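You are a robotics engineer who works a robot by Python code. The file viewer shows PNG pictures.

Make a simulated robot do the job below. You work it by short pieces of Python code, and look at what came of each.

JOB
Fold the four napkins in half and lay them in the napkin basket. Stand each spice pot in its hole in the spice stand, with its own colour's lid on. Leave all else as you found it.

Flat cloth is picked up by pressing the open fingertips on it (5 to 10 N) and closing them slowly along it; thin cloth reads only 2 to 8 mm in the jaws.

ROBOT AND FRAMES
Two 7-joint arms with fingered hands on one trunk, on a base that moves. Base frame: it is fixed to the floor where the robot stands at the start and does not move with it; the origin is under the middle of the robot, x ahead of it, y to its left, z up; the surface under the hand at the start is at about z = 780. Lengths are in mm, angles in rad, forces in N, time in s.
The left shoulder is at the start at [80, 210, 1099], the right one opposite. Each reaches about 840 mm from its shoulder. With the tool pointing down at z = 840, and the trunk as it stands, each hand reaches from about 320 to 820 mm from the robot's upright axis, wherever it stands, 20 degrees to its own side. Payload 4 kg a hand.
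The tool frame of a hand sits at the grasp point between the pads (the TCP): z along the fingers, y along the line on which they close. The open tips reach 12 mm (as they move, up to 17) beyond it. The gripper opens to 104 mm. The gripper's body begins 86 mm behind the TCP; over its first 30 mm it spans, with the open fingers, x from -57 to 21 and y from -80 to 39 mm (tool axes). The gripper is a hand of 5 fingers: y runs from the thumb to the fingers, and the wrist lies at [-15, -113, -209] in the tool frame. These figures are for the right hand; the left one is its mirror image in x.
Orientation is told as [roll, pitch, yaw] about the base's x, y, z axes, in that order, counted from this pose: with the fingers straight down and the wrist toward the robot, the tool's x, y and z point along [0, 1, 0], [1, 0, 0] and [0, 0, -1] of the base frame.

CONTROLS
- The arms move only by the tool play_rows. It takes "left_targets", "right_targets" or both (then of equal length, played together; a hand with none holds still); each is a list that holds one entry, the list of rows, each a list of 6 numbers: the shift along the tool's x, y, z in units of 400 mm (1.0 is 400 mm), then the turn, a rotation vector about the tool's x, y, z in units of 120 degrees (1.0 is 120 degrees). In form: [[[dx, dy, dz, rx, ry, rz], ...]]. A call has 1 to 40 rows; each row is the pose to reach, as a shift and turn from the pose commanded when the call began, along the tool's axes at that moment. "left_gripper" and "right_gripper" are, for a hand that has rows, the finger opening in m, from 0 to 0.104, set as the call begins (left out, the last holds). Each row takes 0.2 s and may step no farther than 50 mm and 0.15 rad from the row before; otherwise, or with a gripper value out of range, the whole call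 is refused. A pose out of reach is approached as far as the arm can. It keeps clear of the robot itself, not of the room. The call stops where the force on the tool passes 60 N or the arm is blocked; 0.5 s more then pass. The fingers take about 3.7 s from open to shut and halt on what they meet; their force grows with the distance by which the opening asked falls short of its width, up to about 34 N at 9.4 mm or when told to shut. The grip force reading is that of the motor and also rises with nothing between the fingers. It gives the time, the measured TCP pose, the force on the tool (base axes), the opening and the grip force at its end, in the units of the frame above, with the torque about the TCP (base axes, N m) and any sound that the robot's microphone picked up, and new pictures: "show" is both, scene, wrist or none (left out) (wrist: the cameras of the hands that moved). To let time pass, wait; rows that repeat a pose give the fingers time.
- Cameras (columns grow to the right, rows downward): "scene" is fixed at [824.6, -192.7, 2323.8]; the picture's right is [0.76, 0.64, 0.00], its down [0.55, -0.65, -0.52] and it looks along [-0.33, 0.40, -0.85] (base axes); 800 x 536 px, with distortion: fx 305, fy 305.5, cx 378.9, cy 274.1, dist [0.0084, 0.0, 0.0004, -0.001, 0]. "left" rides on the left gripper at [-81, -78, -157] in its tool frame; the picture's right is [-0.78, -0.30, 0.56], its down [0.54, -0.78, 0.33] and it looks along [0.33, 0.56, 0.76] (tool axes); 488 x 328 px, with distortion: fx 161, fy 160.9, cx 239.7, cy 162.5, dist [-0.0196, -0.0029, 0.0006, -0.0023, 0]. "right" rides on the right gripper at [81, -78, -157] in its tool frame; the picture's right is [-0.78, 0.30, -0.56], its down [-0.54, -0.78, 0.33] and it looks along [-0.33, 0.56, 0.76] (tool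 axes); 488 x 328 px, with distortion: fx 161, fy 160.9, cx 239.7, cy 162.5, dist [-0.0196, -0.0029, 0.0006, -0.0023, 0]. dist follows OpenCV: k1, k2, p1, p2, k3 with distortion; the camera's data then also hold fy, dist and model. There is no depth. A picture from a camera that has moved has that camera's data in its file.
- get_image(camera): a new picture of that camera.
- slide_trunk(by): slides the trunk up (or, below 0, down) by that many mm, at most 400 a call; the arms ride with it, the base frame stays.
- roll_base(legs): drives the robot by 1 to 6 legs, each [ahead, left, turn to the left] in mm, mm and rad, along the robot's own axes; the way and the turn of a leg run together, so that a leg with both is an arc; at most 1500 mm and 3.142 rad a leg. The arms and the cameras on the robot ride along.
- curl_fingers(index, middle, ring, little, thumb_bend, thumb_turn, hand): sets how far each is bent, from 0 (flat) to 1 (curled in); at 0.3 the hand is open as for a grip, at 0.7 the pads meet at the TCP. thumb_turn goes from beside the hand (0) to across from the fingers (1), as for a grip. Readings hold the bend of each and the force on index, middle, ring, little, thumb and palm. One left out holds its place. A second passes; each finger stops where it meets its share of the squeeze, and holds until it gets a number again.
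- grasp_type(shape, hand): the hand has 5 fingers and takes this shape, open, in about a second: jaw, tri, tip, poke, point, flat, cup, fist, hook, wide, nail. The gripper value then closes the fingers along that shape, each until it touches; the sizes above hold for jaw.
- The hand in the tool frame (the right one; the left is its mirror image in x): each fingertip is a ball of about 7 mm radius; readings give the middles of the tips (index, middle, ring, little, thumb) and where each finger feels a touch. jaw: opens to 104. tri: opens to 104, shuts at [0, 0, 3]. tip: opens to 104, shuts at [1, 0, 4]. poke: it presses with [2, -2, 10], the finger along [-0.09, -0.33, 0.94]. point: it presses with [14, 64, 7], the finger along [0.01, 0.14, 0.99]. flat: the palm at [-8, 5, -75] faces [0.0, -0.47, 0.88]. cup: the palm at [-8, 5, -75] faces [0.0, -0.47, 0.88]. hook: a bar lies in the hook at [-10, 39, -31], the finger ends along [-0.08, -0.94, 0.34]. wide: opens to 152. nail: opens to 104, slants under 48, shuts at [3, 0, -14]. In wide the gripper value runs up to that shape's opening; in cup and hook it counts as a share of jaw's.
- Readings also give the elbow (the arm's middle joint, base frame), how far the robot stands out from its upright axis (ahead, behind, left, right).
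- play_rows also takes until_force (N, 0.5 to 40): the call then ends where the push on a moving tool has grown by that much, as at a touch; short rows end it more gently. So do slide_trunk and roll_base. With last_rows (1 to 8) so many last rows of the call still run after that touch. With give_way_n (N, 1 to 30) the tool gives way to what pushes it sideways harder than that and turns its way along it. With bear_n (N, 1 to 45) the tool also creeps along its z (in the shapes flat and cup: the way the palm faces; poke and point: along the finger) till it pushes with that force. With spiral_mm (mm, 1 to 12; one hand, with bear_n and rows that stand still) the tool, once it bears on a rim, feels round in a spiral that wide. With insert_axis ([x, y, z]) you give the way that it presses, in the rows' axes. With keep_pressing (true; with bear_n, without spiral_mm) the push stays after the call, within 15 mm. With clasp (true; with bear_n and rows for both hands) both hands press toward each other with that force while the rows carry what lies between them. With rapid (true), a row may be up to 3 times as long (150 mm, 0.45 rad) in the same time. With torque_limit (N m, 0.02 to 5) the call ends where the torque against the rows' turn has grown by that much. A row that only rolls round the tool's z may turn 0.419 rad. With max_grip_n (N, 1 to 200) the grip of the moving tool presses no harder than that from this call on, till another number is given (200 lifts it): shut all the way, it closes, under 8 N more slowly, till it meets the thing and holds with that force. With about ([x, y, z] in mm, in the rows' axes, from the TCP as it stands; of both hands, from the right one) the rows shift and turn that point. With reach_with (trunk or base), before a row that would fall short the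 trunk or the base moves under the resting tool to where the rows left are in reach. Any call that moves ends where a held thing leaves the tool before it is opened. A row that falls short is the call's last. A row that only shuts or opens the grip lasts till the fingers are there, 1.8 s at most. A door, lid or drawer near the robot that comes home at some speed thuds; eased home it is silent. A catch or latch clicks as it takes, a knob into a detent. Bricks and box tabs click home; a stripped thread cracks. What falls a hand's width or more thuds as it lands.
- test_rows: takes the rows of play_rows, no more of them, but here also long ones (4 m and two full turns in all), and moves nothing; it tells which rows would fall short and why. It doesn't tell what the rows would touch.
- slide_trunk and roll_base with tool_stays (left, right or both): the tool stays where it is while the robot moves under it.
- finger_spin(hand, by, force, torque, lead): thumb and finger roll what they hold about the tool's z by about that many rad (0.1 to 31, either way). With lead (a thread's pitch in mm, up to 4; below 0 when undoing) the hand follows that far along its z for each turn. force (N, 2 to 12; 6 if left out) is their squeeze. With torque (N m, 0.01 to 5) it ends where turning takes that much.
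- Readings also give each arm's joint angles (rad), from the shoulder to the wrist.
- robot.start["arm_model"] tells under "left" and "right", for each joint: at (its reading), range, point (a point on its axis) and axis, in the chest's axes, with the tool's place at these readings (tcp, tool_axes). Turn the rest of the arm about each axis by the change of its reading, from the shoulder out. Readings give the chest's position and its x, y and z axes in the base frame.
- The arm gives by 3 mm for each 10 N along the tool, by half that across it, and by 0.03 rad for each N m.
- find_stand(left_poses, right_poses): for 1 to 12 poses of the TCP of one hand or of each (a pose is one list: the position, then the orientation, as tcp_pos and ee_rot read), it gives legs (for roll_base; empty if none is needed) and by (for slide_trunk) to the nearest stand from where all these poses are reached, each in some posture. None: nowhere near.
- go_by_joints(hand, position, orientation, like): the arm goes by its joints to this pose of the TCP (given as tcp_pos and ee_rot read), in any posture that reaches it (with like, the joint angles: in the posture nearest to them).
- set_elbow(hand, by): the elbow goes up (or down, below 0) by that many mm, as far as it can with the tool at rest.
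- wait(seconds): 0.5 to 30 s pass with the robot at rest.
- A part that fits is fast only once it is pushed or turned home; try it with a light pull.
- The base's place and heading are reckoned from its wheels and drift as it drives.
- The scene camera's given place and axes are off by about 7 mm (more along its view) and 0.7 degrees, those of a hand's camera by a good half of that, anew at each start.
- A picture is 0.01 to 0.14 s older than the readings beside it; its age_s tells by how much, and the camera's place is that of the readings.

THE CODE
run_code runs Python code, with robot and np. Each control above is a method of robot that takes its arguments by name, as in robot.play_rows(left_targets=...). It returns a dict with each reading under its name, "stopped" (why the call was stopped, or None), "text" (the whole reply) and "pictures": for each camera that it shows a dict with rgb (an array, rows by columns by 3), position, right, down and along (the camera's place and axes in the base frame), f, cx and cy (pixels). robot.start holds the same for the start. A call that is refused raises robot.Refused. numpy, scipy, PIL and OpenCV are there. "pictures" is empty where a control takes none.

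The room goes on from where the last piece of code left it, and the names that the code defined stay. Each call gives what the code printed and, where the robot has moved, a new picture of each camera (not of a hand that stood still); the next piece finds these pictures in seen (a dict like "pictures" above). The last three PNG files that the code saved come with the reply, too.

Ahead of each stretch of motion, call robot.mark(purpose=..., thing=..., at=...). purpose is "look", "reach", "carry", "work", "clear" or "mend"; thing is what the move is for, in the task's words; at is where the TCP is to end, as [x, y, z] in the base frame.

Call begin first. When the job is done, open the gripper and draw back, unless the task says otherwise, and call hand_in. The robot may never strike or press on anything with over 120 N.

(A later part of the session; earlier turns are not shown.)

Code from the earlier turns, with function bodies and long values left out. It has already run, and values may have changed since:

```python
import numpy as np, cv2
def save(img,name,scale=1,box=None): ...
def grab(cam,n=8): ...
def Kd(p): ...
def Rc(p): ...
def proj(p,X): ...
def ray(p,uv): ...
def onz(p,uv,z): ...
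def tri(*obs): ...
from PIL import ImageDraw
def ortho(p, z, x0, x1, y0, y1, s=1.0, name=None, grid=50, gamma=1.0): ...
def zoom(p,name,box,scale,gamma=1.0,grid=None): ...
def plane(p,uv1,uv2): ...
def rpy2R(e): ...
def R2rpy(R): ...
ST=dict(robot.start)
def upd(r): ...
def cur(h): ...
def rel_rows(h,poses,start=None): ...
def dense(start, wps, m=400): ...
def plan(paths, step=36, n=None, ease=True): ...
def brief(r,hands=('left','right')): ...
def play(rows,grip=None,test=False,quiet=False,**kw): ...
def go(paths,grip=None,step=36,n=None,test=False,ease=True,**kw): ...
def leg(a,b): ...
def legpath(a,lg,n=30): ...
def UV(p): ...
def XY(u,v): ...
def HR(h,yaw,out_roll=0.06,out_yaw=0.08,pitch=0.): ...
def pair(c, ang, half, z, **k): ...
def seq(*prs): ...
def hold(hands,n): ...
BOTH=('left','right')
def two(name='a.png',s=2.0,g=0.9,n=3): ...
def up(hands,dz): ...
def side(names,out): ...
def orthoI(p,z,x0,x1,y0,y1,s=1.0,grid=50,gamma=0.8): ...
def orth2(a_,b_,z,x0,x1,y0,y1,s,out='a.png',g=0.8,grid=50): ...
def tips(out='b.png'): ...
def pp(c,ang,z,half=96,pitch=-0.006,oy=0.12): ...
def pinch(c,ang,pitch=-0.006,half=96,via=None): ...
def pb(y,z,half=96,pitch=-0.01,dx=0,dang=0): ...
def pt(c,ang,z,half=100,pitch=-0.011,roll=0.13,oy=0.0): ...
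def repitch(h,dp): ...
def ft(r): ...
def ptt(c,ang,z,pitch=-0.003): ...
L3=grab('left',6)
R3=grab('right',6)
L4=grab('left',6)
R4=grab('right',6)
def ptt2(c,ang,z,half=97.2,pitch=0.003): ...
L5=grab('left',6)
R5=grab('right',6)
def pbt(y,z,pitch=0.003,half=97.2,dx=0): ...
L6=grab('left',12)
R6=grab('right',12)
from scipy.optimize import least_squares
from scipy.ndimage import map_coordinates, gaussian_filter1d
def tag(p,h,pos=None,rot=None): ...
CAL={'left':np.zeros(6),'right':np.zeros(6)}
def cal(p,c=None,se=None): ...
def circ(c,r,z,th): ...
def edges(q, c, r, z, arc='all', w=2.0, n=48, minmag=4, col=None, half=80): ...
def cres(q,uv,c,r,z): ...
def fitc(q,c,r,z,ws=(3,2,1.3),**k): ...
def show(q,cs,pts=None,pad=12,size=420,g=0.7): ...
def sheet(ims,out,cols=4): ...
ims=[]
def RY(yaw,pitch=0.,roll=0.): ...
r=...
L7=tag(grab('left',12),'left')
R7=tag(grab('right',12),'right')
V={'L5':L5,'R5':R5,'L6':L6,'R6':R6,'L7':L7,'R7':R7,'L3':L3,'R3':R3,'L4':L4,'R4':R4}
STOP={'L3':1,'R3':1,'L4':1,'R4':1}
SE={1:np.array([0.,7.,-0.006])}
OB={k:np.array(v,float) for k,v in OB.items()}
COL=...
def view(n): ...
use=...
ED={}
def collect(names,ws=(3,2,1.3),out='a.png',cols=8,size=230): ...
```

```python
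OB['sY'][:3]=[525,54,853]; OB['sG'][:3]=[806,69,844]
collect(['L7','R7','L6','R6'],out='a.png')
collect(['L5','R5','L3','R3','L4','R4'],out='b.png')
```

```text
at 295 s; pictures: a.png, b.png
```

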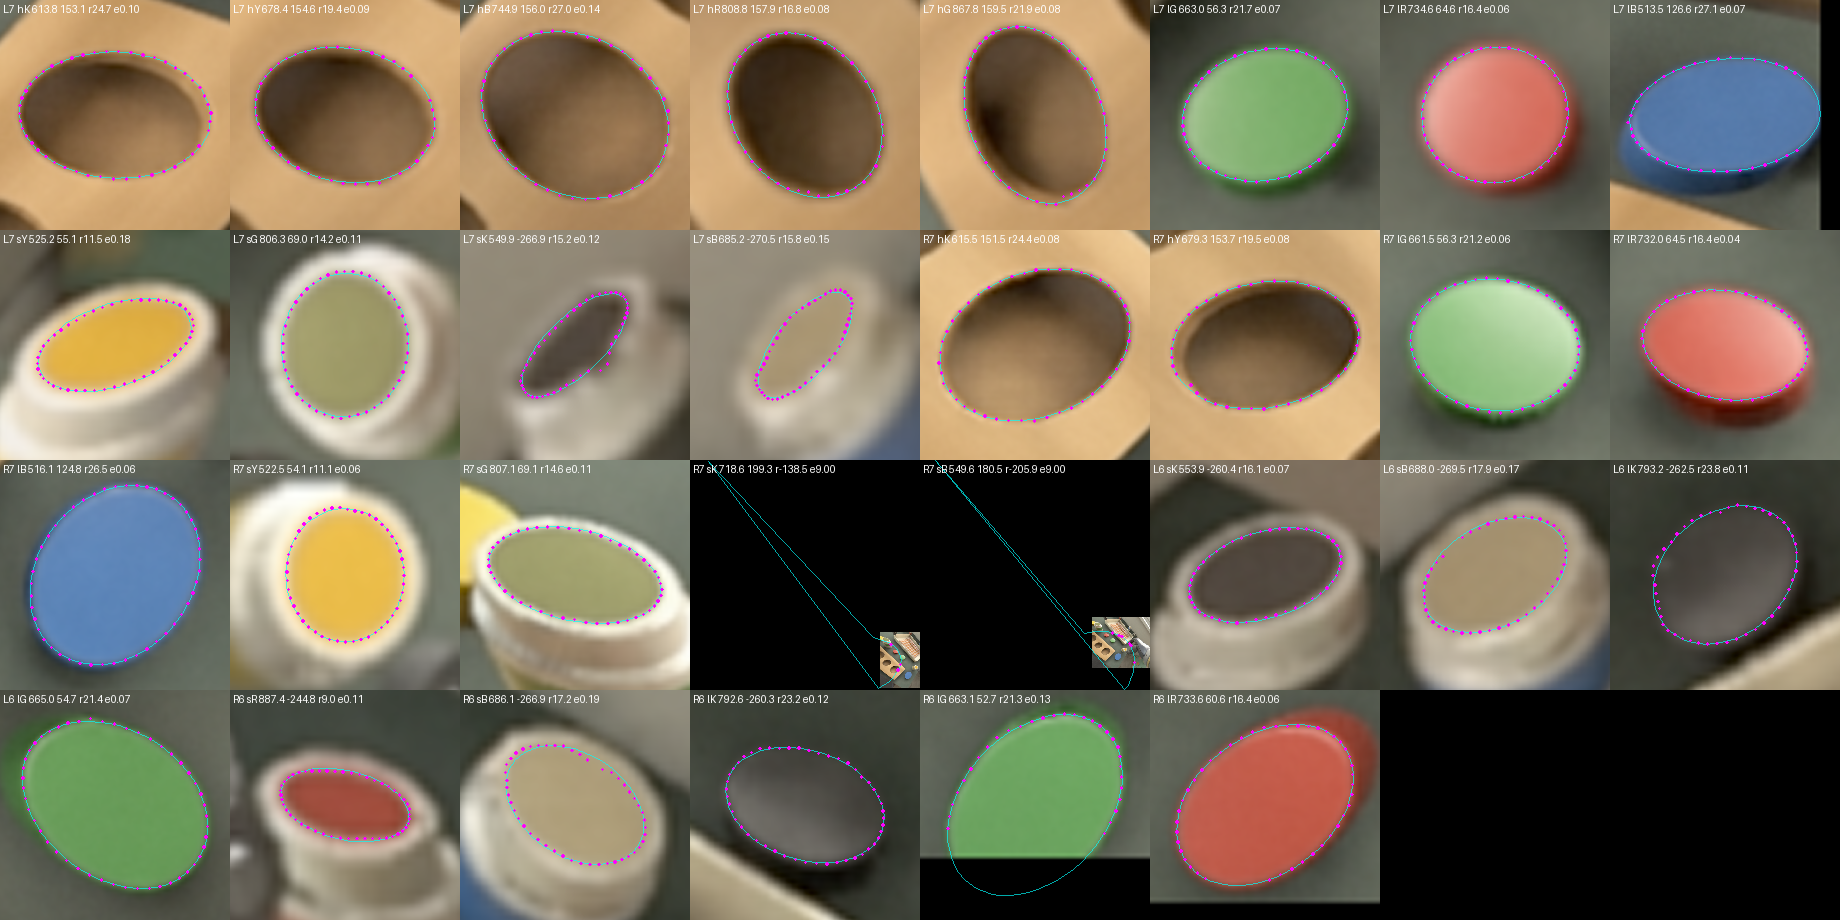

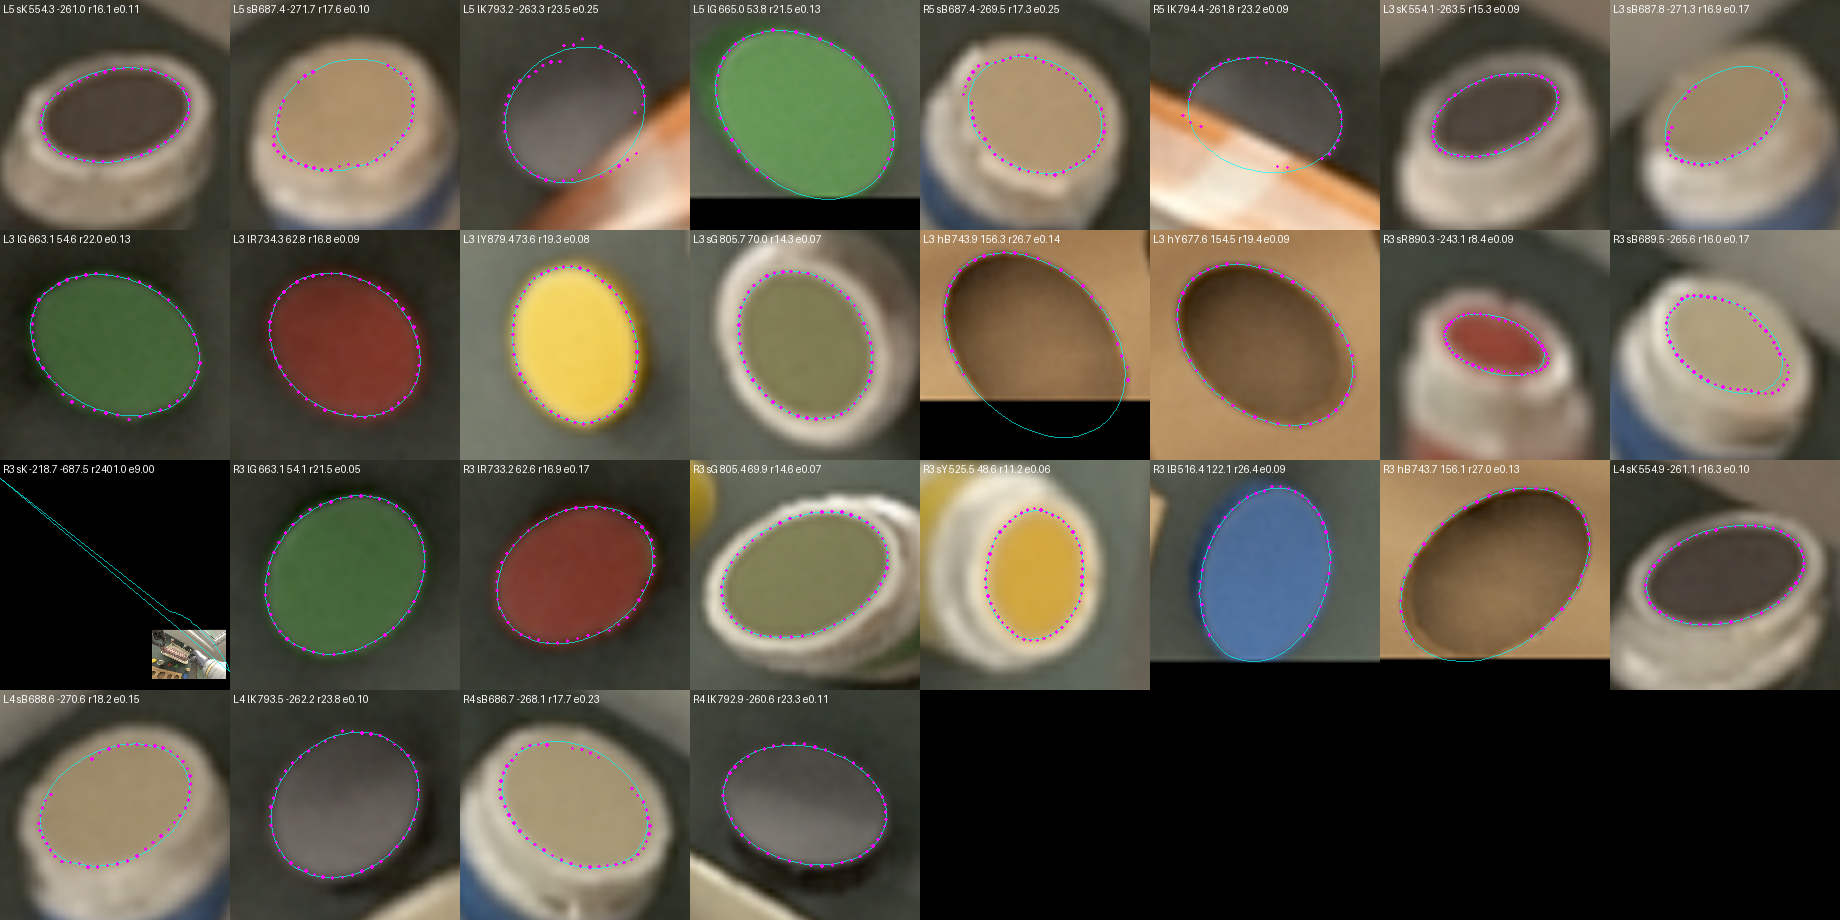

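```python
for n,o in [('R7','sK'),('R7','sB'),('R3','sK'),('L5','lK'),('R5','lK'),('L7','sB')]:
    use[n].remove(o); ED.pop((n,o),None)
def centres():
    C={}
    for (n,o),E in ED.items():
        q=view(n); x,y,z,r=OB[o]
        X=onz(q,E,z)[:,:2]
        s=least_squares(lambda v:cres(q,E,v[:2],v[2],z),np.r_[X.mean(0),r],loss='soft_l1',f_scale=0.2)
        C[n,o]=(proj(q,[s.x[0],s.x[1],z]),s.x[2])
    return C
EXTRA=[]   # functions of (cals) giving residuals
def BA(verbose=True):
    C=centres(); on=sorted({o for n,o in C}); vn=sorted({n for n,o in C}); sn=sorted(SE)
    def unpack(x):
        cals={'left':x[0:6]*[1e-3,1e-3,1e-3,1,1,1],'right':x[6:12]*[1e-3,1e-3,1e-3,1,1,1]}; i=12
        se={}
        for s in sn: se[s]=x[i:i+3]*[1,1,1e-3]; i+=3
        P={o:x[i+3*k:i+3*k+3] for k,o in enumerate(on)}; i+=3*len(on)
        N={n:x[i+6*k:i+6*k+6] for k,n in enumerate(vn)}
        return cals,se,P,N
    def f(x):
        cals,se,P,N=unpack(x); out=[]
        Q={n:cal(V[n],cals[V[n]['hand']]+N[n]*[1e-3,1e-3,1e-3,1,1,1],se.get(STOP.get(n))) for n in vn}
        for (n,o),(uv,r) in C.items(): out.append((proj(Q[n],P[o])-uv)/(0.3 if o in('sB','lK') else 0.15))
        out.append(x[:12]/np.tile([7,7,7,3.5,3.5,5],2))
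        for n in vn: out.append(N[n]/[1.2,1.2,1.2,.4,.4,.4])
        hs=[P[o][2] for o in on if o[0]=='h']; out.append((np.array(hs)-np.mean(hs))/0.1)
        for o in on: out.append((P[o]-OB[o][:3])/30)
        for e in EXTRA: out.append(e(cals,Q,P))
        return np.concatenate(out)
    x0=np.concatenate([CAL['left']*[1e3,1e3,1e3,1,1,1],CAL['right']*[1e3,1e3,1e3,1,1,1]]+[SE[s]*[1,1,1e3] for s in sn]+[OB[o][:3] for o in on]+[np.zeros(6*len(vn))])
    s=least_squares(f,x0,loss='soft_l1',f_scale=2); sd=np.sqrt(np.diag(np.linalg.inv(s.jac.T@s.jac)))
    cals,se,P,N=unpack(s.x); _,_,Ps,_=unpack(sd)
    CAL.update(cals); SE.update(se)
    for o in on: OB[o][:3]=P[o]
    C2=centres()
    for o in on: OB[o][3]=np.median([r for (n,oo),(uv,r) in C2.items() if oo==o])
    if verbose:
        print('cost',s.cost,'n',len(s.fun)); print('cal',s.x[:12].round(2),'sd',sd[:12].round(2)); print(se)
        for o in on: print(o,OB[o].round(1),Ps[o].round(1))
        res=s.fun[:2*len(C)].reshape(-1,2)
        print([(k,r.round(1)) for k,r in zip(C,res) if np.abs(r).max()>2.5])
    return N
N=BA(False); N=BA()
for n in N: print(n,N[n].round(1))
```

```text
cost 108804.4969698129 n 226
cal [ 26.01  -9.7   -2.08  -3.66 -19.37   8.4   15.17  -1.62   4.22   8.71 -13.02   7.38] sd [4.82 4.69 4.05 2.34 3.24 4.06 3.31 4.28 3.91 2.72 2.68 4.09]
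{1: array([ 1.148,  5.14 , -0.011])}
hB [2077.  -691.8  819.1  585.1] [30.3 30.4  3.8]
hG [861.  145.4 819.2  21.5] [2.3 3.2 3.8]
hK [612.3 136.  819.2  23.9] [2.  3.2 3.8]
hR [802.4 143.1 819.2  16.4] [2.1 3.2 3.8]
hY [674.6 138.  819.2  19.1] [2.  3.2 3.8]
lB [1428.1 -154.4 1075.7   26.5] [30. 30. 30.]
lG [659.4  39.3 794.8  21.8] [2.  3.  3.8]
lK [ 789.3 -278.3  790.    23.6] [2.8 3.9 5.4]
lR [730.2  48.3 797.4  16.7] [2.  3.  3.7]
lY [877.6  59.8 795.5  19.6] [10.7  3.6 28.1]
sB [ 682.2 -293.8  838.3   18.1] [2.3 3.8 4.7]
sG [801.5  53.9 847.7  14.3] [2.  3.2 3.7]
sK [ 554.6 -274.2  845.8   15.7] [2.4 3.3 4.3]
sR [ 883.2 -260.1  847.7    8.7] [3.4 3.8 4.6]
sY [517.7  34.9 848.2  11.6] [2.  3.2 3.9]
[(('L7', 'hB'), array([-2029.6,   217.3])), (('L7', 'lG'), array([-1.3,  3.4])), (('L7', 'sY'), array([ 3.2, -0.1])), (('R6', 'lG'), array([7469.2, 8742.9])), (('R6', 'lR'), array([-1. , -4.7])), (('L5', 'sK'), array([-36.9,   0.3])), (('L5', 'sB'), array([-8. , -6.7])), (('L5', 'lG'), array([9569.4, 8623.4])), (('L3', 'sK'), array([ 2.7, -0.2])), (('L3', 'sB'), array([3.6, 0.3])), (('L3', 'lG'), array([-3.8,  0.3])), (('L3', 'sG'), array([ 0.3, -3.4])), (('L3', 'hB'), array([-1138.9,   190.3])), (('R3', 'lG'), array([ 0.1, -3.4])), (('R3', 'hB'), array([-8140.3, -8140.6]))]
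L3 [ 0.   4.7  2.   1.1 -0.8  0.2]
L4 [ 0.4 -0.6 -1.   0.5  0.3  0.3]
L5 [  6.2  -1.8   0.2  -0.4   3.7 -11.2]
L6 [-3.2  0.7 -0.9 -0.  -0.9  2.9]
L7 [ 0.9 10.8 -0.5 -2.3 -0.3  0.1]
R3 [ 0.1  0.3 -1.4 -0.6 -0.4  0.3]
R4 [ 0.4  0.9  0.5 -0.5  0.2 -0.1]
R5 [-0.6  0.1 -0.1  0.  -0.3 -0. ]
R6 [-0.9  0.6  0.8  0.1 -0.3 -0.4]
R7 [-0.2 -0.9  2.5  2.   0.9  0.2]
at 295 s; pictures: none, as the robot has not moved
```

```python
CAL={'left':np.zeros(6),'right':np.zeros(6)}; SE={1:np.array([0.,7.,-0.006])}
OB={'hK':[615,152,811,24.3],'hY':[679,154,811,19.4],'hB':[745,156,811,27],'hR':[808,158,811,17],'hG':[868,160,811,21.7],
    'lG':[662,56,797,21.5],'lR':[733,64,798,16.5],'lB':[516,125,793,26.5],'lK':[793,-261,796,23.5],'lY':[879,74,797,19.5],
    'sK':[554,-261,847,16.1],'sB':[687,-268,852,18],'sR':[888,-245,850,9],'sY':[524,54,853,11.3],'sG':[806,69,844,14.3]}
OB={k:np.array(v,float) for k,v in OB.items()}
def kasa(X):
    w=np.ones(len(X))
    for it in range(8):
        m=X.mean(0); Y=X-m
        a=np.linalg.lstsq(np.c_[2*Y,np.ones(len(Y))]*w[:,None],(Y**2).sum(1)*w,rcond=None)[0]
        c=a[:2]+m; r=np.sqrt(a[2]+a[:2]@a[:2]); e=np.linalg.norm(X-c,axis=1)-r
        w=1/np.sqrt(1+(e/0.4)**2)
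    return c,r,np.median(np.abs(e))
def centres():
    C={}
    for (n,o),E in ED.items():
        q=view(n); z=OB[o][2]
        c,r,e=kasa(onz(q,E,z)[:,:2])
        C[n,o]=(proj(q,[c[0],c[1],z]),r)
    return C
def fitc(q,c,r,z,ws=(3,2,1.3),**k):
    c=np.array(c[:2],float)
    for w in ws:
        E=edges(q,c,r,z,w=w,**k)
        if len(E)<8: return c,r,E,9
        c,r,e=kasa(onz(q,E,z)[:,:2])
    return c,r,E,e
for k in [('R6','lG'),('L5','lG'),('L3','hB')]:
    ED.pop(k,None)
    if k[1] in use[k[0]]: use[k[0]].remove(k[1])
C=centres()
for (n,o),(uv,r) in C.items():
    d=onz(view(n),uv,OB[o][2])[:2]-OB[o][:2]
    if np.linalg.norm(d)>6 or abs(r-OB[o][3])>2: print('odd',n,o,d,r)
N=BA(False); N=BA()
for n in N: print(n,N[n].round(1))
```

```text
odd L7 sK [-4.048 -6.21 ] 15.168860102181377
odd R3 sB [3.162 2.444] 15.574143901902303
cost 10.865498897394648 n 220
cal [  9.95  -1.35  -0.07   0.61  -2.49   0.59   4.1  -10.25   3.85  -1.32  -1.11  -3.69] sd [3.   2.86 2.71 1.57 1.54 3.02 2.44 3.36 2.46 1.58 1.41 3.06]
{1: array([ 0.853,  7.226, -0.012])}
hB [744.3 156.7 814.   26.7] [1.4 1.8 2.7]
hG [865.9 160.7 814.   21.7] [1.6 1.8 2.7]
hK [615.  152.9 814.   24.3] [1.4 1.8 2.7]
hR [807.4 158.8 814.   16.6] [1.5 1.8 2.7]
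hY [678.4 154.8 814.   19.3] [1.4 1.8 2.7]
lB [514.7 126.2 793.4  26.8] [1.5 1.8 2.8]
lG [662.3  55.8 793.8  21.8] [1.3 1.7 2.7]
lK [ 792.9 -262.5  793.7   23.7] [1.6 2.8 4. ]
lR [734.2  63.9 793.9  16.8] [1.3 1.7 2.7]
lY [879.7  74.3 797.3  19.4] [10.5  2.3 28.1]
sB [ 686.3 -274.4  845.9   17.8] [1.3 2.5 3.4]
sG [805.4  70.4 845.8  14.3] [1.3 1.8 2.7]
sK [ 555.1 -259.7  846.6   15.9] [1.5 2.1 3.1]
sR [ 890.4 -247.3  846.5    8.8] [2.4 2.8 3.6]
sY [519.1  51.3 845.5  11.7] [1.4 1.8 2.8]
[]
L3 [-0.3 -0.2  0.1  0.1  0.  -0. ]
L4 [-0.1  0.2  0.3 -0.1 -0.  -0. ]
L5 [ 0.2 -0.3 -0.4  0.1  0.1 -0.1]
L6 [-0.6  0.1  0.2 -0.  -0.1  0.1]
L7 [ 1.1  0.1 -0.1 -0.   0.   0. ]
R3 [ 0.1 -0.5 -0.4  0.1  0.   0. ]
R4 [-0.1  0.2  0.1 -0.1 -0.  -0. ]
R5 [-0.1  0.  -0.  -0.  -0.  -0. ]
R6 [-0.3 -0.2  0.6  0.   0.   0.2]
R7 [ 0.5  0.1 -0.1 -0.  -0.  -0.2]
at 295 s; pictures: none, as the robot has not moved
```

```python
TIP7={'left':np.array(ST['left_fingertips']),'right':np.array(ST['right_fingertips'])}
def ball(q,X,r=7):
    v=X-q['position']; v/=np.linalg.norm(v); a=np.cross(v,[0,0,1.]);a/=np.linalg.norm(a);b=np.cross(v,a)
    th=np.linspace(0,2*np.pi,41); return proj(q,X+r*(np.outer(np.cos(th),a)+np.outer(np.sin(th),b)))
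def showtips(q,Xs,ctr,h=16,size=450,g=0.6,q0=None):
    m=proj(q,ctr); box=(m[0]-h,m[1]-h,m[0]+h,m[1]+h); sc=size/(2*h)
    I=zoom(q,None,box,sc,g).resize((size,size)); d=ImageDraw.Draw(I,'RGBA')
    for X in Xs:
        d.line([tuple(v) for v in (ball(q,X)-box[:2])*sc],fill=(0,255,255,200))
        if q0 is not None: d.line([tuple(v) for v in (ball(q0,X)-box[:2])*sc],fill=(255,0,255,120))
    return I
ims=[]
for n,h in (('L7','left'),('R7','right')):
    P,R=V[n]['T']; Xs=P+TIP7[h]@R.T
    ims+= [showtips(view(n),Xs[[4]],Xs[4],q0=V[n]),showtips(view(n),Xs[[0,1]],Xs[0],q0=V[n])]
for n,h,o,op in (('L6','left','R6',(27.2,25.1)),('R6','right','L6',(25.1,27.2))):
    for m,oo in ((n,op[0]),(o,op[1])):
        P,R=V[m]['T']; T=np.array([[0,6.6+oo/2,3.8],[0,-7.8-oo/2,3.0]]); Xs=P+T@R.T
        ims.append(showtips(view(n),Xs,Xs.mean(0),h=30,q0=V[n]))
sheet(ims,'a.png')
```

```text
at 295 s; pictures: a.png
```

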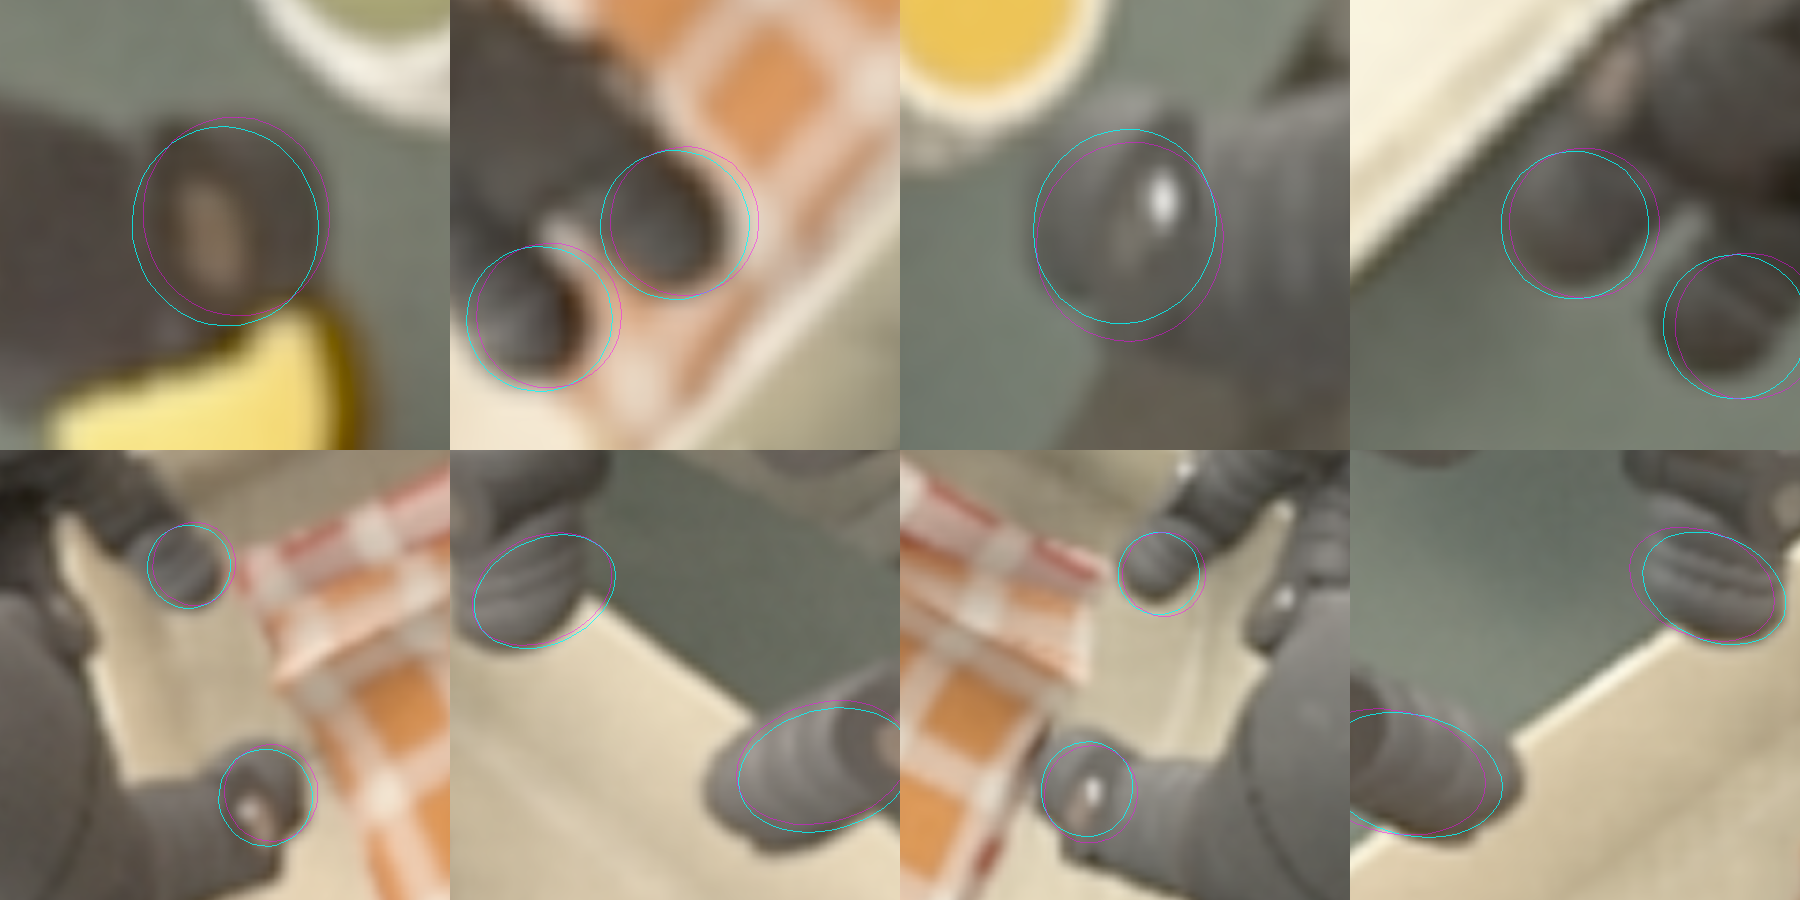

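```python
def sil(q,c,zs,r0,rng=5):
    # radius of the left and right outline at heights zs
    v=np.array(c[:2])-q['position'][:2]; D=np.linalg.norm(v); v/=D; e=np.array([-v[1],v[0]]); out=[]
    for z in zs:
        row=[]
        for sg in (1,-1):
            rs=np.arange(r0-rng,r0+rng,0.1)
            X=np.array([np.r_[np.array(c[:2])+r*(sg*e*np.sqrt(1-(r/D)**2)-v*r/D),z] for r in rs]); P=proj(q,X)
            pr=np.stack([map_coordinates(q['f32'][...,j],[P[:,1],P[:,0]],order=3,prefilter=False) for j in range(3)],1)
            g=np.linalg.norm(np.gradient(pr,axis=0),axis=1); row.append(rs[np.argmax(g)])
        out.append(row)
    return np.array(out)
for n,o,r0 in [('L7','sY',17),('R7','sG',20),('L6','sK',23),('L6','sB',25),('R6','sB',25),('R6','sR',15)]:
    print(n,o,sil(view(n),OB[o],[790,800,812,825],r0).round(1).tolist())
ims=[]
for n,o,rb,rn in [('L7','sY',17.5,15),('R7','sG',20,17.5),('L6','sK',22.5,19.7),('R6','sR',15,12.3)]:
    c=OB[o][:2]; ims.append(show(view(n),[(c,rb,781),(c,rb,835),(c,rn,846),(c,rn,835)],pad=5,size=470))
sheet(ims,'a.png')
```

```text
L7 sY [[18.7, 18.5], [18.7, 18.5], [18.7, 18.2], [18.4, 18.1]]
R7 sG [[20.7, 21.1], [19.0, 19.5], [19.3, 15.0], [21.2, 20.7]]
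L6 sK [[23.7, 23.3], [20.9, 24.4], [24.0, 21.5], [23.0, 23.2]]
L6 sB [[26.6, 27.1], [27.2, 26.9], [20.0, 20.0], [25.7, 26.7]]
R6 sB [[26.0, 26.7], [26.1, 27.5], [20.0, 20.6], [24.9, 26.6]]
R6 sR [[16.3, 15.5], [16.4, 13.0], [19.8, 15.5], [14.6, 14.3]]
at 295 s; pictures: a.png
```

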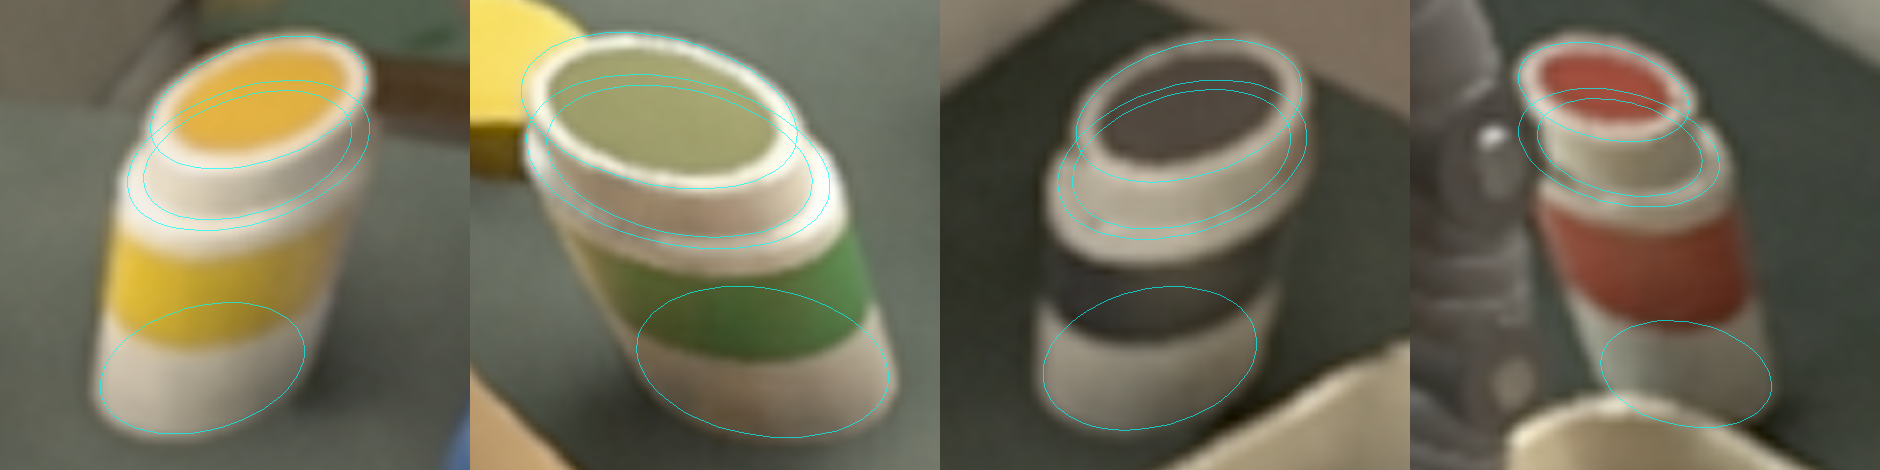

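```python
RB_={'K':23,'Y':18,'B':25.5,'R':15.5,'G':20.5}
robot.mark(purpose='reach',thing='green spice pot and yellow spice pot',at=[805,70,829])
gl=np.r_[OB['sG'][:2],829.]; gr=np.r_[OB['sY'][:2],829.]
r=go({'left':[(gl+[0,0,42],RY(-0.3)),(gl,RY(-0.3))],'right':[(gr+[0,0,42],RY(0.3)),(gr,RY(0.3))]},grip={'left':57,'right':52},step=20)
L8=tag(grab('left',10),'left');R8=tag(grab('right',10),'right'); V['L8']=L8;V['R8']=R8
ims=[]
for n,h,o in (('L8','left','sG'),('R8','right','sY')):
    q=view(n); c2,r2,E,e=fitc(q,OB[o][:2],OB[o][3],OB[o][2],col=COL[o]); P,R=cur(h)
    print(h,c2,r2,e,'in tool',R.T@(np.r_[c2,846]-P),ST[h+'_fingertips'])
    Xs=P+np.array(ST[h+'_fingertips'])@R.T
    ims.append(showtips(q,Xs[[0,1,4]],P,h=45,size=600))
sheet(ims,'a.png')
```

```text
t 297.0 stopped: None base [688.0, 516.0, -1.523] chest z 1100.6
  left [805.6, 70.6, 829.6] [0.0, 0.0, -1.868] F [-0.7, -0.6, 2.1] open 56.0 grip 0.0 ff [0.0, 0.0, 0.1, 0.0, 0.0, 0.0] elb [1044.0, 329.0, 865.0]
  right [518.9, 50.9, 829.2] [0.004, -0.003, -1.274] F [-0.6, 1.3, 0.1] open 51.5 grip 0.1 ff [0.0, 0.0, 0.1, 0.0, 0.0, 0.0] elb [627.0, 337.0, 855.0]
  >> left joints allow a turn about the tool's z of: [3.665, -0.698]
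  >> right joints allow a turn about the tool's z of: [3.84, -0.524]
left [805.012  70.75 ] 14.1307258227844 0.09233394764412228 in tool [ -0.607   0.029 -16.4  ] [[-9.5, 34.9, 4.1], [9.4, 35.2, 3.0], [25.2, -7.5, -56.6], [35.7, -8.0, -61.9], [-0.8, -35.5, 2.7]]
right [518.932  51.266] 11.910696041392365 0.11851585016193766 in tool [  0.205  -0.29  -16.8  ] [[9.9, 32.5, 3.0], [-8.5, 33.2, 3.6], [-24.6, -6.8, -54.4], [-36.9, -8.3, -62.6], [-0.2, -34.3, 3.2]]
at 297 s; pictures: scene, right, left, a.png
```

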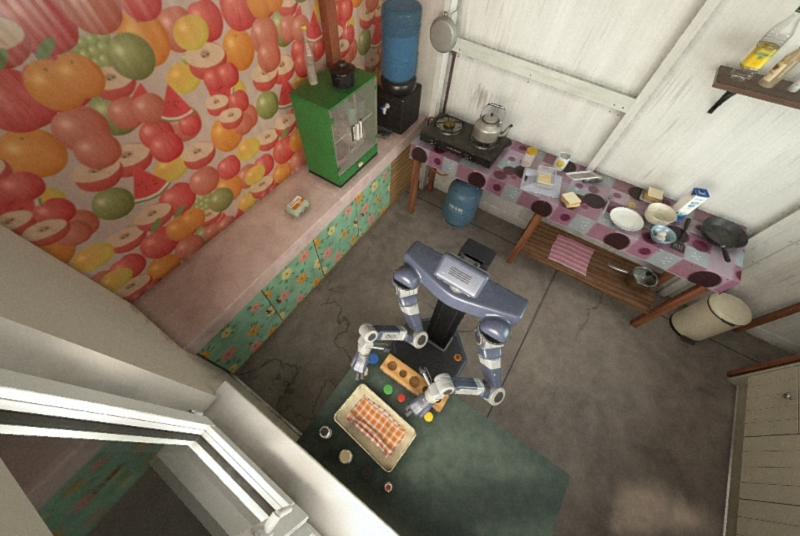

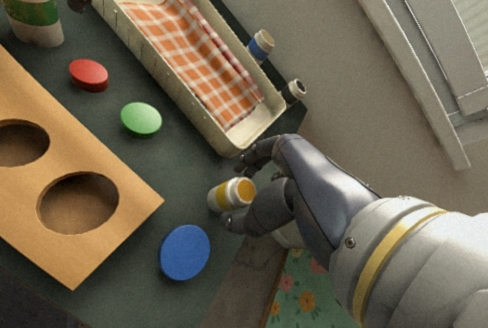

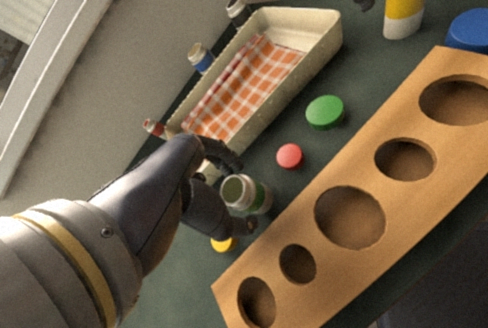

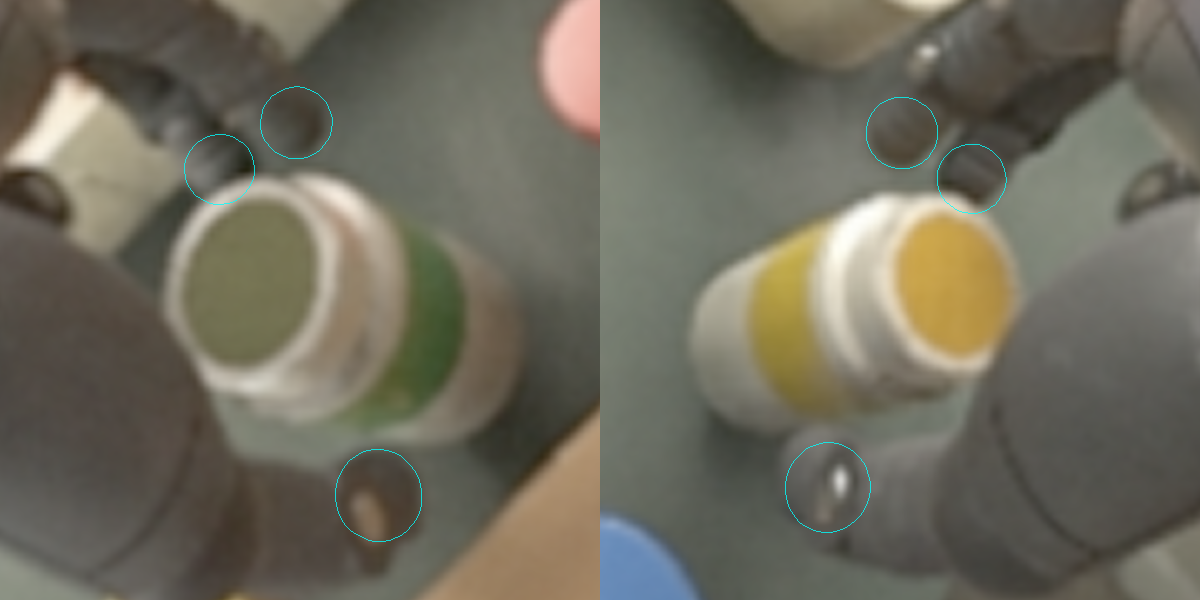

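```python
r=play(hold(BOTH,4),grip={'left':0,'right':0},max_grip_n=7.8)
print(r['left_fingertips'],r['right_fingertips'])
def frame(q,P,R):
    # camera expressed in a tool frame that is turned z-up (x, -y, -z): usable with the flat-circle tools
    F=R@np.diag([1,-1,-1.]); u=dict(q); u['position']=F.T@(q['position']-P)
    u['right'],u['down'],u['along']=Rc(q)@F; return u,F
def inhand(h,col,ztop,pic=None,show_=True):
    p=pic or tag(grab(h,10),h); P,R=cur(h); u,F=frame(cal(p),P,R)
    ct,rt,E,e=fitc(u,(0,0),OB['s'+col][3],ztop,col=COL['s'+col])
    zb=ztop-65; rb=RB_[col]+0.4; cb=ct.copy()
    for w in (2.5,1.5):
        Eb=edges(u,cb,rb,zb,arc='near',w=w,half=75,col=(-1,-1,-1),minmag=2)
        X=onz(u,Eb,zb)[:,:2]; cb=least_squares(lambda c:np.linalg.norm(X-c,axis=1)-rb,cb,loss='soft_l1',f_scale=0.3).x
    print(h,col,'top',(ct*[1,-1]).round(1),'r',round(rt,1),'bottom',(cb*[1,-1]).round(1),len(Eb),'(tool x,y)')
    I=show(u,[(ct,rt,ztop),(cb,rb,zb)],np.vstack([E,Eb]),pad=8,size=600)
    return np.r_[ct*[1,-1],-ztop],np.r_[cb*[1,-1],-zb],I
tG,bG,I1=inhand('left','G',846-cur('left')[0][2]); tY,bY,I2=inhand('right','Y',846-cur('right')[0][2]); sheet([I1,I2],'a.png')
```

```text
t 299.3 stopped: None base [688.0, 516.0, -1.523] chest z 1100.5
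  left [805.5, 70.5, 829.1] [0.0, 0.0, -1.868] F [-0.4, -0.6, 2.3] open 35.0 grip 6.6 ff [3.6, 2.7, 0.0, 0.0, 6.2, 0.1] elb [1044.0, 330.0, 865.0]
  right [519.0, 50.9, 829.3] [0.002, -0.003, -1.274] F [-0.7, 1.4, 0.0] open 30.2 grip 7.5 ff [4.4, 3.5, 0.1, 0.0, 7.9, 0.0] elb [627.0, 337.0, 855.0]
  >> left_mean force: [-0.69, -0.31, 2.28]
  >> left_touch: [[-7.0, 19.7, 3.8], [6.7, 18.1, 4.0], -, -, [-0.2, -21.3, 2.9]]
  >> right_mean force: [-0.64, 1.4, 0.08]
  >> right_touch: [[7.9, 17.2, 4.1], [-7.2, 15.6, 4.1], -, -, [0.4, -19.5, 2.5]]
  >> left joints allow a turn about the tool's z of: [3.665, -0.698]
  >> right joints allow a turn about the tool's z of: [3.84, -0.524]
[[-9.6, 24.4, 3.1], [9.5, 24.4, 4.3], [25.1, -5.5, -64.2], [35.7, -7.1, -69.4], [0.4, -27.0, 3.3]] [[8.5, 20.4, 3.5], [-9.7, 20.7, 3.9], [-23.4, -6.3, -62.9], [-35.9, -7.0, -69.4], [0.1, -23.4, 3.1]]
left G top [-0.7  0.9] r 14.2 bottom [-0.2  1. ] 20 (tool x,y)
right Y top [0.4 1.5] r 11.8 bottom [0.9 1.5] 24 (tool x,y)
at 299 s; pictures: scene, right, left, a.png
```

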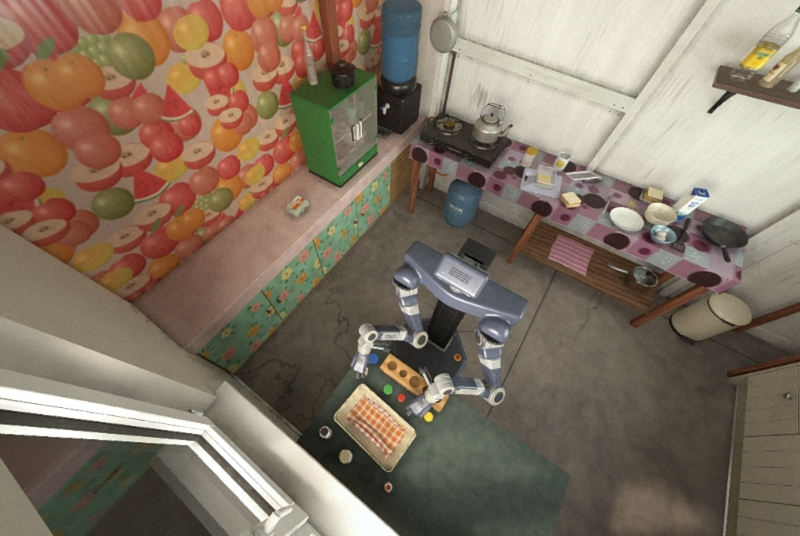

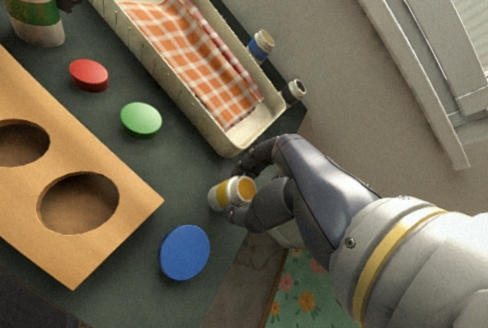

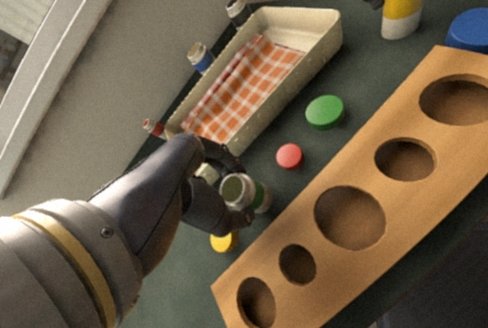

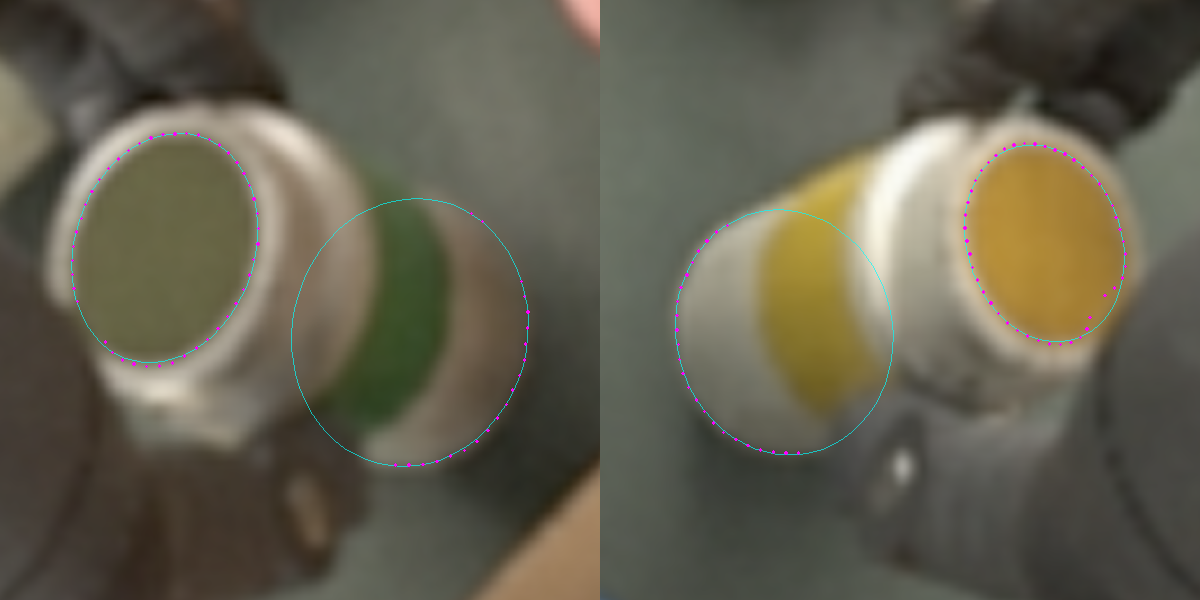

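```python
L9=tag(grab('left',10),'left');R9=tag(grab('right',10),'right')
HELD=[]
def add_held(p,col,t,xy):
    P,R=p['T']; uv=proj(cal(p),P+R@t); HELD.append((p,col,uv,np.array(xy)))
add_held(L9,'G',tG,(-0.1,-0.55)); add_held(R9,'Y',tY,(0.0,-0.6))
def ex_held(cals,Q,P):
    out=[]
    for p,col,uv,xy in HELD:
        T,R=p['T']; X=onz(cal(p,cals[p['hand']]),uv,P['s'+col][2]); out.append(((R.T@(X-T))[:2]-xy)/0.6)
    return np.concatenate(out)
def ex_same(cals,Q,P):
    zs=np.array([P[o][2] for o in P if o[0]=='s']); zl=np.array([P[o][2] for o in P if o[0]=='l'])
    return np.r_[(zs-zs.mean())/0.3,(zl-zl.mean())/0.3]
EXTRA[:]=[ex_held,ex_same]
use['L8']=['hY','hB','hR','hG','lG','lR','sG']; use['R8']=['hK','lG','lR','lB','sY']
collect(['L8','R8'],out='b.png',cols=6)
N=BA(False);N=BA()
tG,bG,I1=inhand('left','G',OB['sG'][2]-cur('left')[0][2],L9); tY,bY,I2=inhand('right','Y',OB['sY'][2]-cur('right')[0][2],R9)
```

```text
cost 15.081745235374566 n 270
cal [  9.92  -2.28  -0.08  -0.01  -1.93  -2.08   4.47 -12.1    3.82  -1.35  -0.47  -6.63] sd [2.03 1.92 1.62 1.13 0.86 1.73 1.79 2.59 1.64 1.21 0.86 1.73]
{1: array([ 0.833,  7.234, -0.012])}
hB [744.3 158.6 815.8  26.7] [0.6 0.6 2. ]
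hG [866.1 162.6 815.8  21.8] [0.7 0.7 2. ]
hK [615.  155.  815.8  24.4] [0.6 0.6 2. ]
hR [807.6 160.8 815.8  16.8] [0.6 0.6 2. ]
hY [678.4 156.9 815.8  19.4] [0.6 0.6 2. ]
lB [514.5 128.4 795.4  26.8] [0.6 0.6 2. ]
lG [662.1  57.7 795.5  21.8] [0.5 0.5 2. ]
lK [ 792.8 -261.1  795.4   23.7] [0.7 0.8 2. ]
lR [734.2  65.8 795.5  16.7] [0.5 0.5 2. ]
lY [881.2  76.3 795.5  19.6] [0.7 0.7 2. ]
sB [ 686.1 -273.1  847.6   17.8] [0.6 0.7 2. ]
sG [805.5  72.3 847.5  14.2] [0.5 0.6 1.9]
sK [ 554.1 -259.   847.7   16. ] [0.8 0.8 2. ]
sR [ 890.9 -246.4  847.6    8.8] [0.9 0.9 2. ]
sY [518.9  53.3 847.5  11.7] [0.6 0.6 2. ]
[]
left G top [-0.6 -0.5] r 14.2 bottom [-0.4 -0.6] 20 (tool x,y)
right Y top [ 0.4 -0.2] r 11.9 bottom [ 0.9 -0.5] 24 (tool x,y)
at 299 s; pictures: b.png
```

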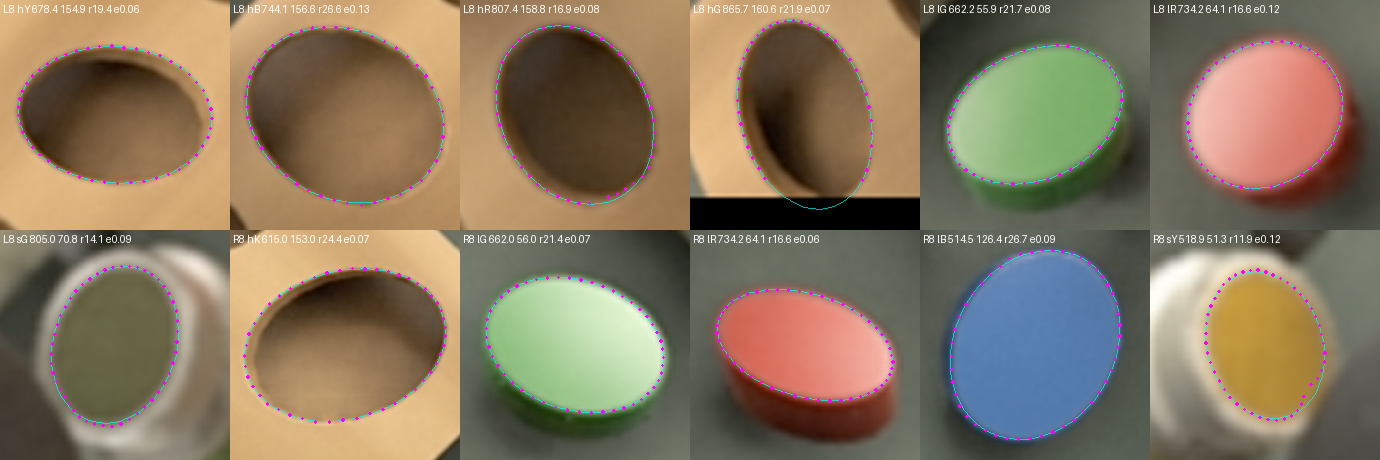

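```python
def over(hole,b,R,z): 
    o=R@np.array([b[0],b[1],0]); return np.r_[OB[hole][:2]-o[:2],z]
robot.mark(purpose='carry',thing='green spice pot and yellow spice pot',at=[866,163,835])
Rl,Rr=RY(-0.3),RY(0.3)
pL,pR=cur('left')[0],cur('right')[0]
tl_,tr_=over('hG',bG,Rl,873),over('hY',bY,Rr,873)
paths={'left':[(pL+[0,0,35],Rl),(pL+[10,14,58],Rl),(tl_+[-6,-10,16],Rl),(tl_,Rl)],'right':[(pR+[0,0,35],Rr),(pR+[26,16,58],Rr),(tr_+[-16,-10,16],Rr),(tr_,Rr)]}
go(paths,step=24,test=True)
r=go(paths,step=24,grip={'left':0,'right':0},max_grip_n=14)
L10=tag(grab('left',10),'left');R10=tag(grab('right',10),'right')
tG,bG,I1=inhand('left','G',18.4,L10); tY,bY,I2=inhand('right','Y',18.2,R10)
ims=[I1,I2]
for p,h,b,o in ((L10,'left',bG,'hG'),(R10,'right',bY,'hY')):
    P,R=cur(h); print(h,'bottom centre',(P+R@b).round(1),'hole',OB[o].round(1))
    ims.append(show(cal(p),[(OB[o][:2],OB[o][3],OB[o][2])],pad=14,size=600))
sheet(ims,'a.png',2)
```

```text
every row is in reach
left fingertips at the last pose, as now bent (base frame): [[851.0, 141.0, 869.0], [868.0, 136.0, 869.0], [892.0, 160.0, 937.0], [903.0, 158.0, 942.0], [874.0, 187.0, 870.0]]
right fingertips at the last pose, as now bent (base frame): [[692.0, 139.0, 868.0], [675.0, 134.0, 868.0], [652.0, 156.0, 935.0], [641.0, 153.0, 941.0], [670.0, 180.0, 869.0]]
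t 302.7 stopped: None base [688.0, 516.0, -1.523] chest z 1100.6
  left [867.0, 162.2, 873.3] [0.0, 0.0, -1.868] F [-1.2, 0.4, -1.2] open 32.2 grip 13.9 ff [7.8, 6.2, 0.1, 0.0, 14.1, 0.0] elb [1074.0, 394.0, 862.0]
  right [678.1, 156.7, 872.7] [0.002, 0.0, -1.265] F [-1.8, 1.6, -0.9] open 28.6 grip 13.6 ff [7.7, 7.1, 0.0, 0.0, 14.0, 0.1] elb [627.0, 439.0, 840.0]
  >> left_touch: [[-7.8, 20.4, 4.1], [6.9, 19.3, 3.7], -, -, [-0.8, -21.3, 3.5]]
  >> right_touch: [[6.9, 17.1, 3.7], [-7.1, 15.6, 4.0], -, -, [0.0, -19.3, 3.7]]
  >> left joints allow a turn about the tool's z of: [4.014, -0.524]
  >> right joints allow a turn about the tool's z of: [2.269, -0.524]
left G top [-1.1 -0.4] r 14.2 bottom [ 0.2 -0.8] 21 (tool x,y)
right Y top [0.8 0. ] r 11.9 bottom [ 1.1 -0.7] 24 (tool x,y)
left bottom centre [867.4 162.9 826.7] hole [866.1 162.6 815.8  21.8]
right bottom centre [679.  157.7 825.9] hole [678.4 156.9 815.8  19.4]
at 303 s; pictures: scene, right, left, a.png
```

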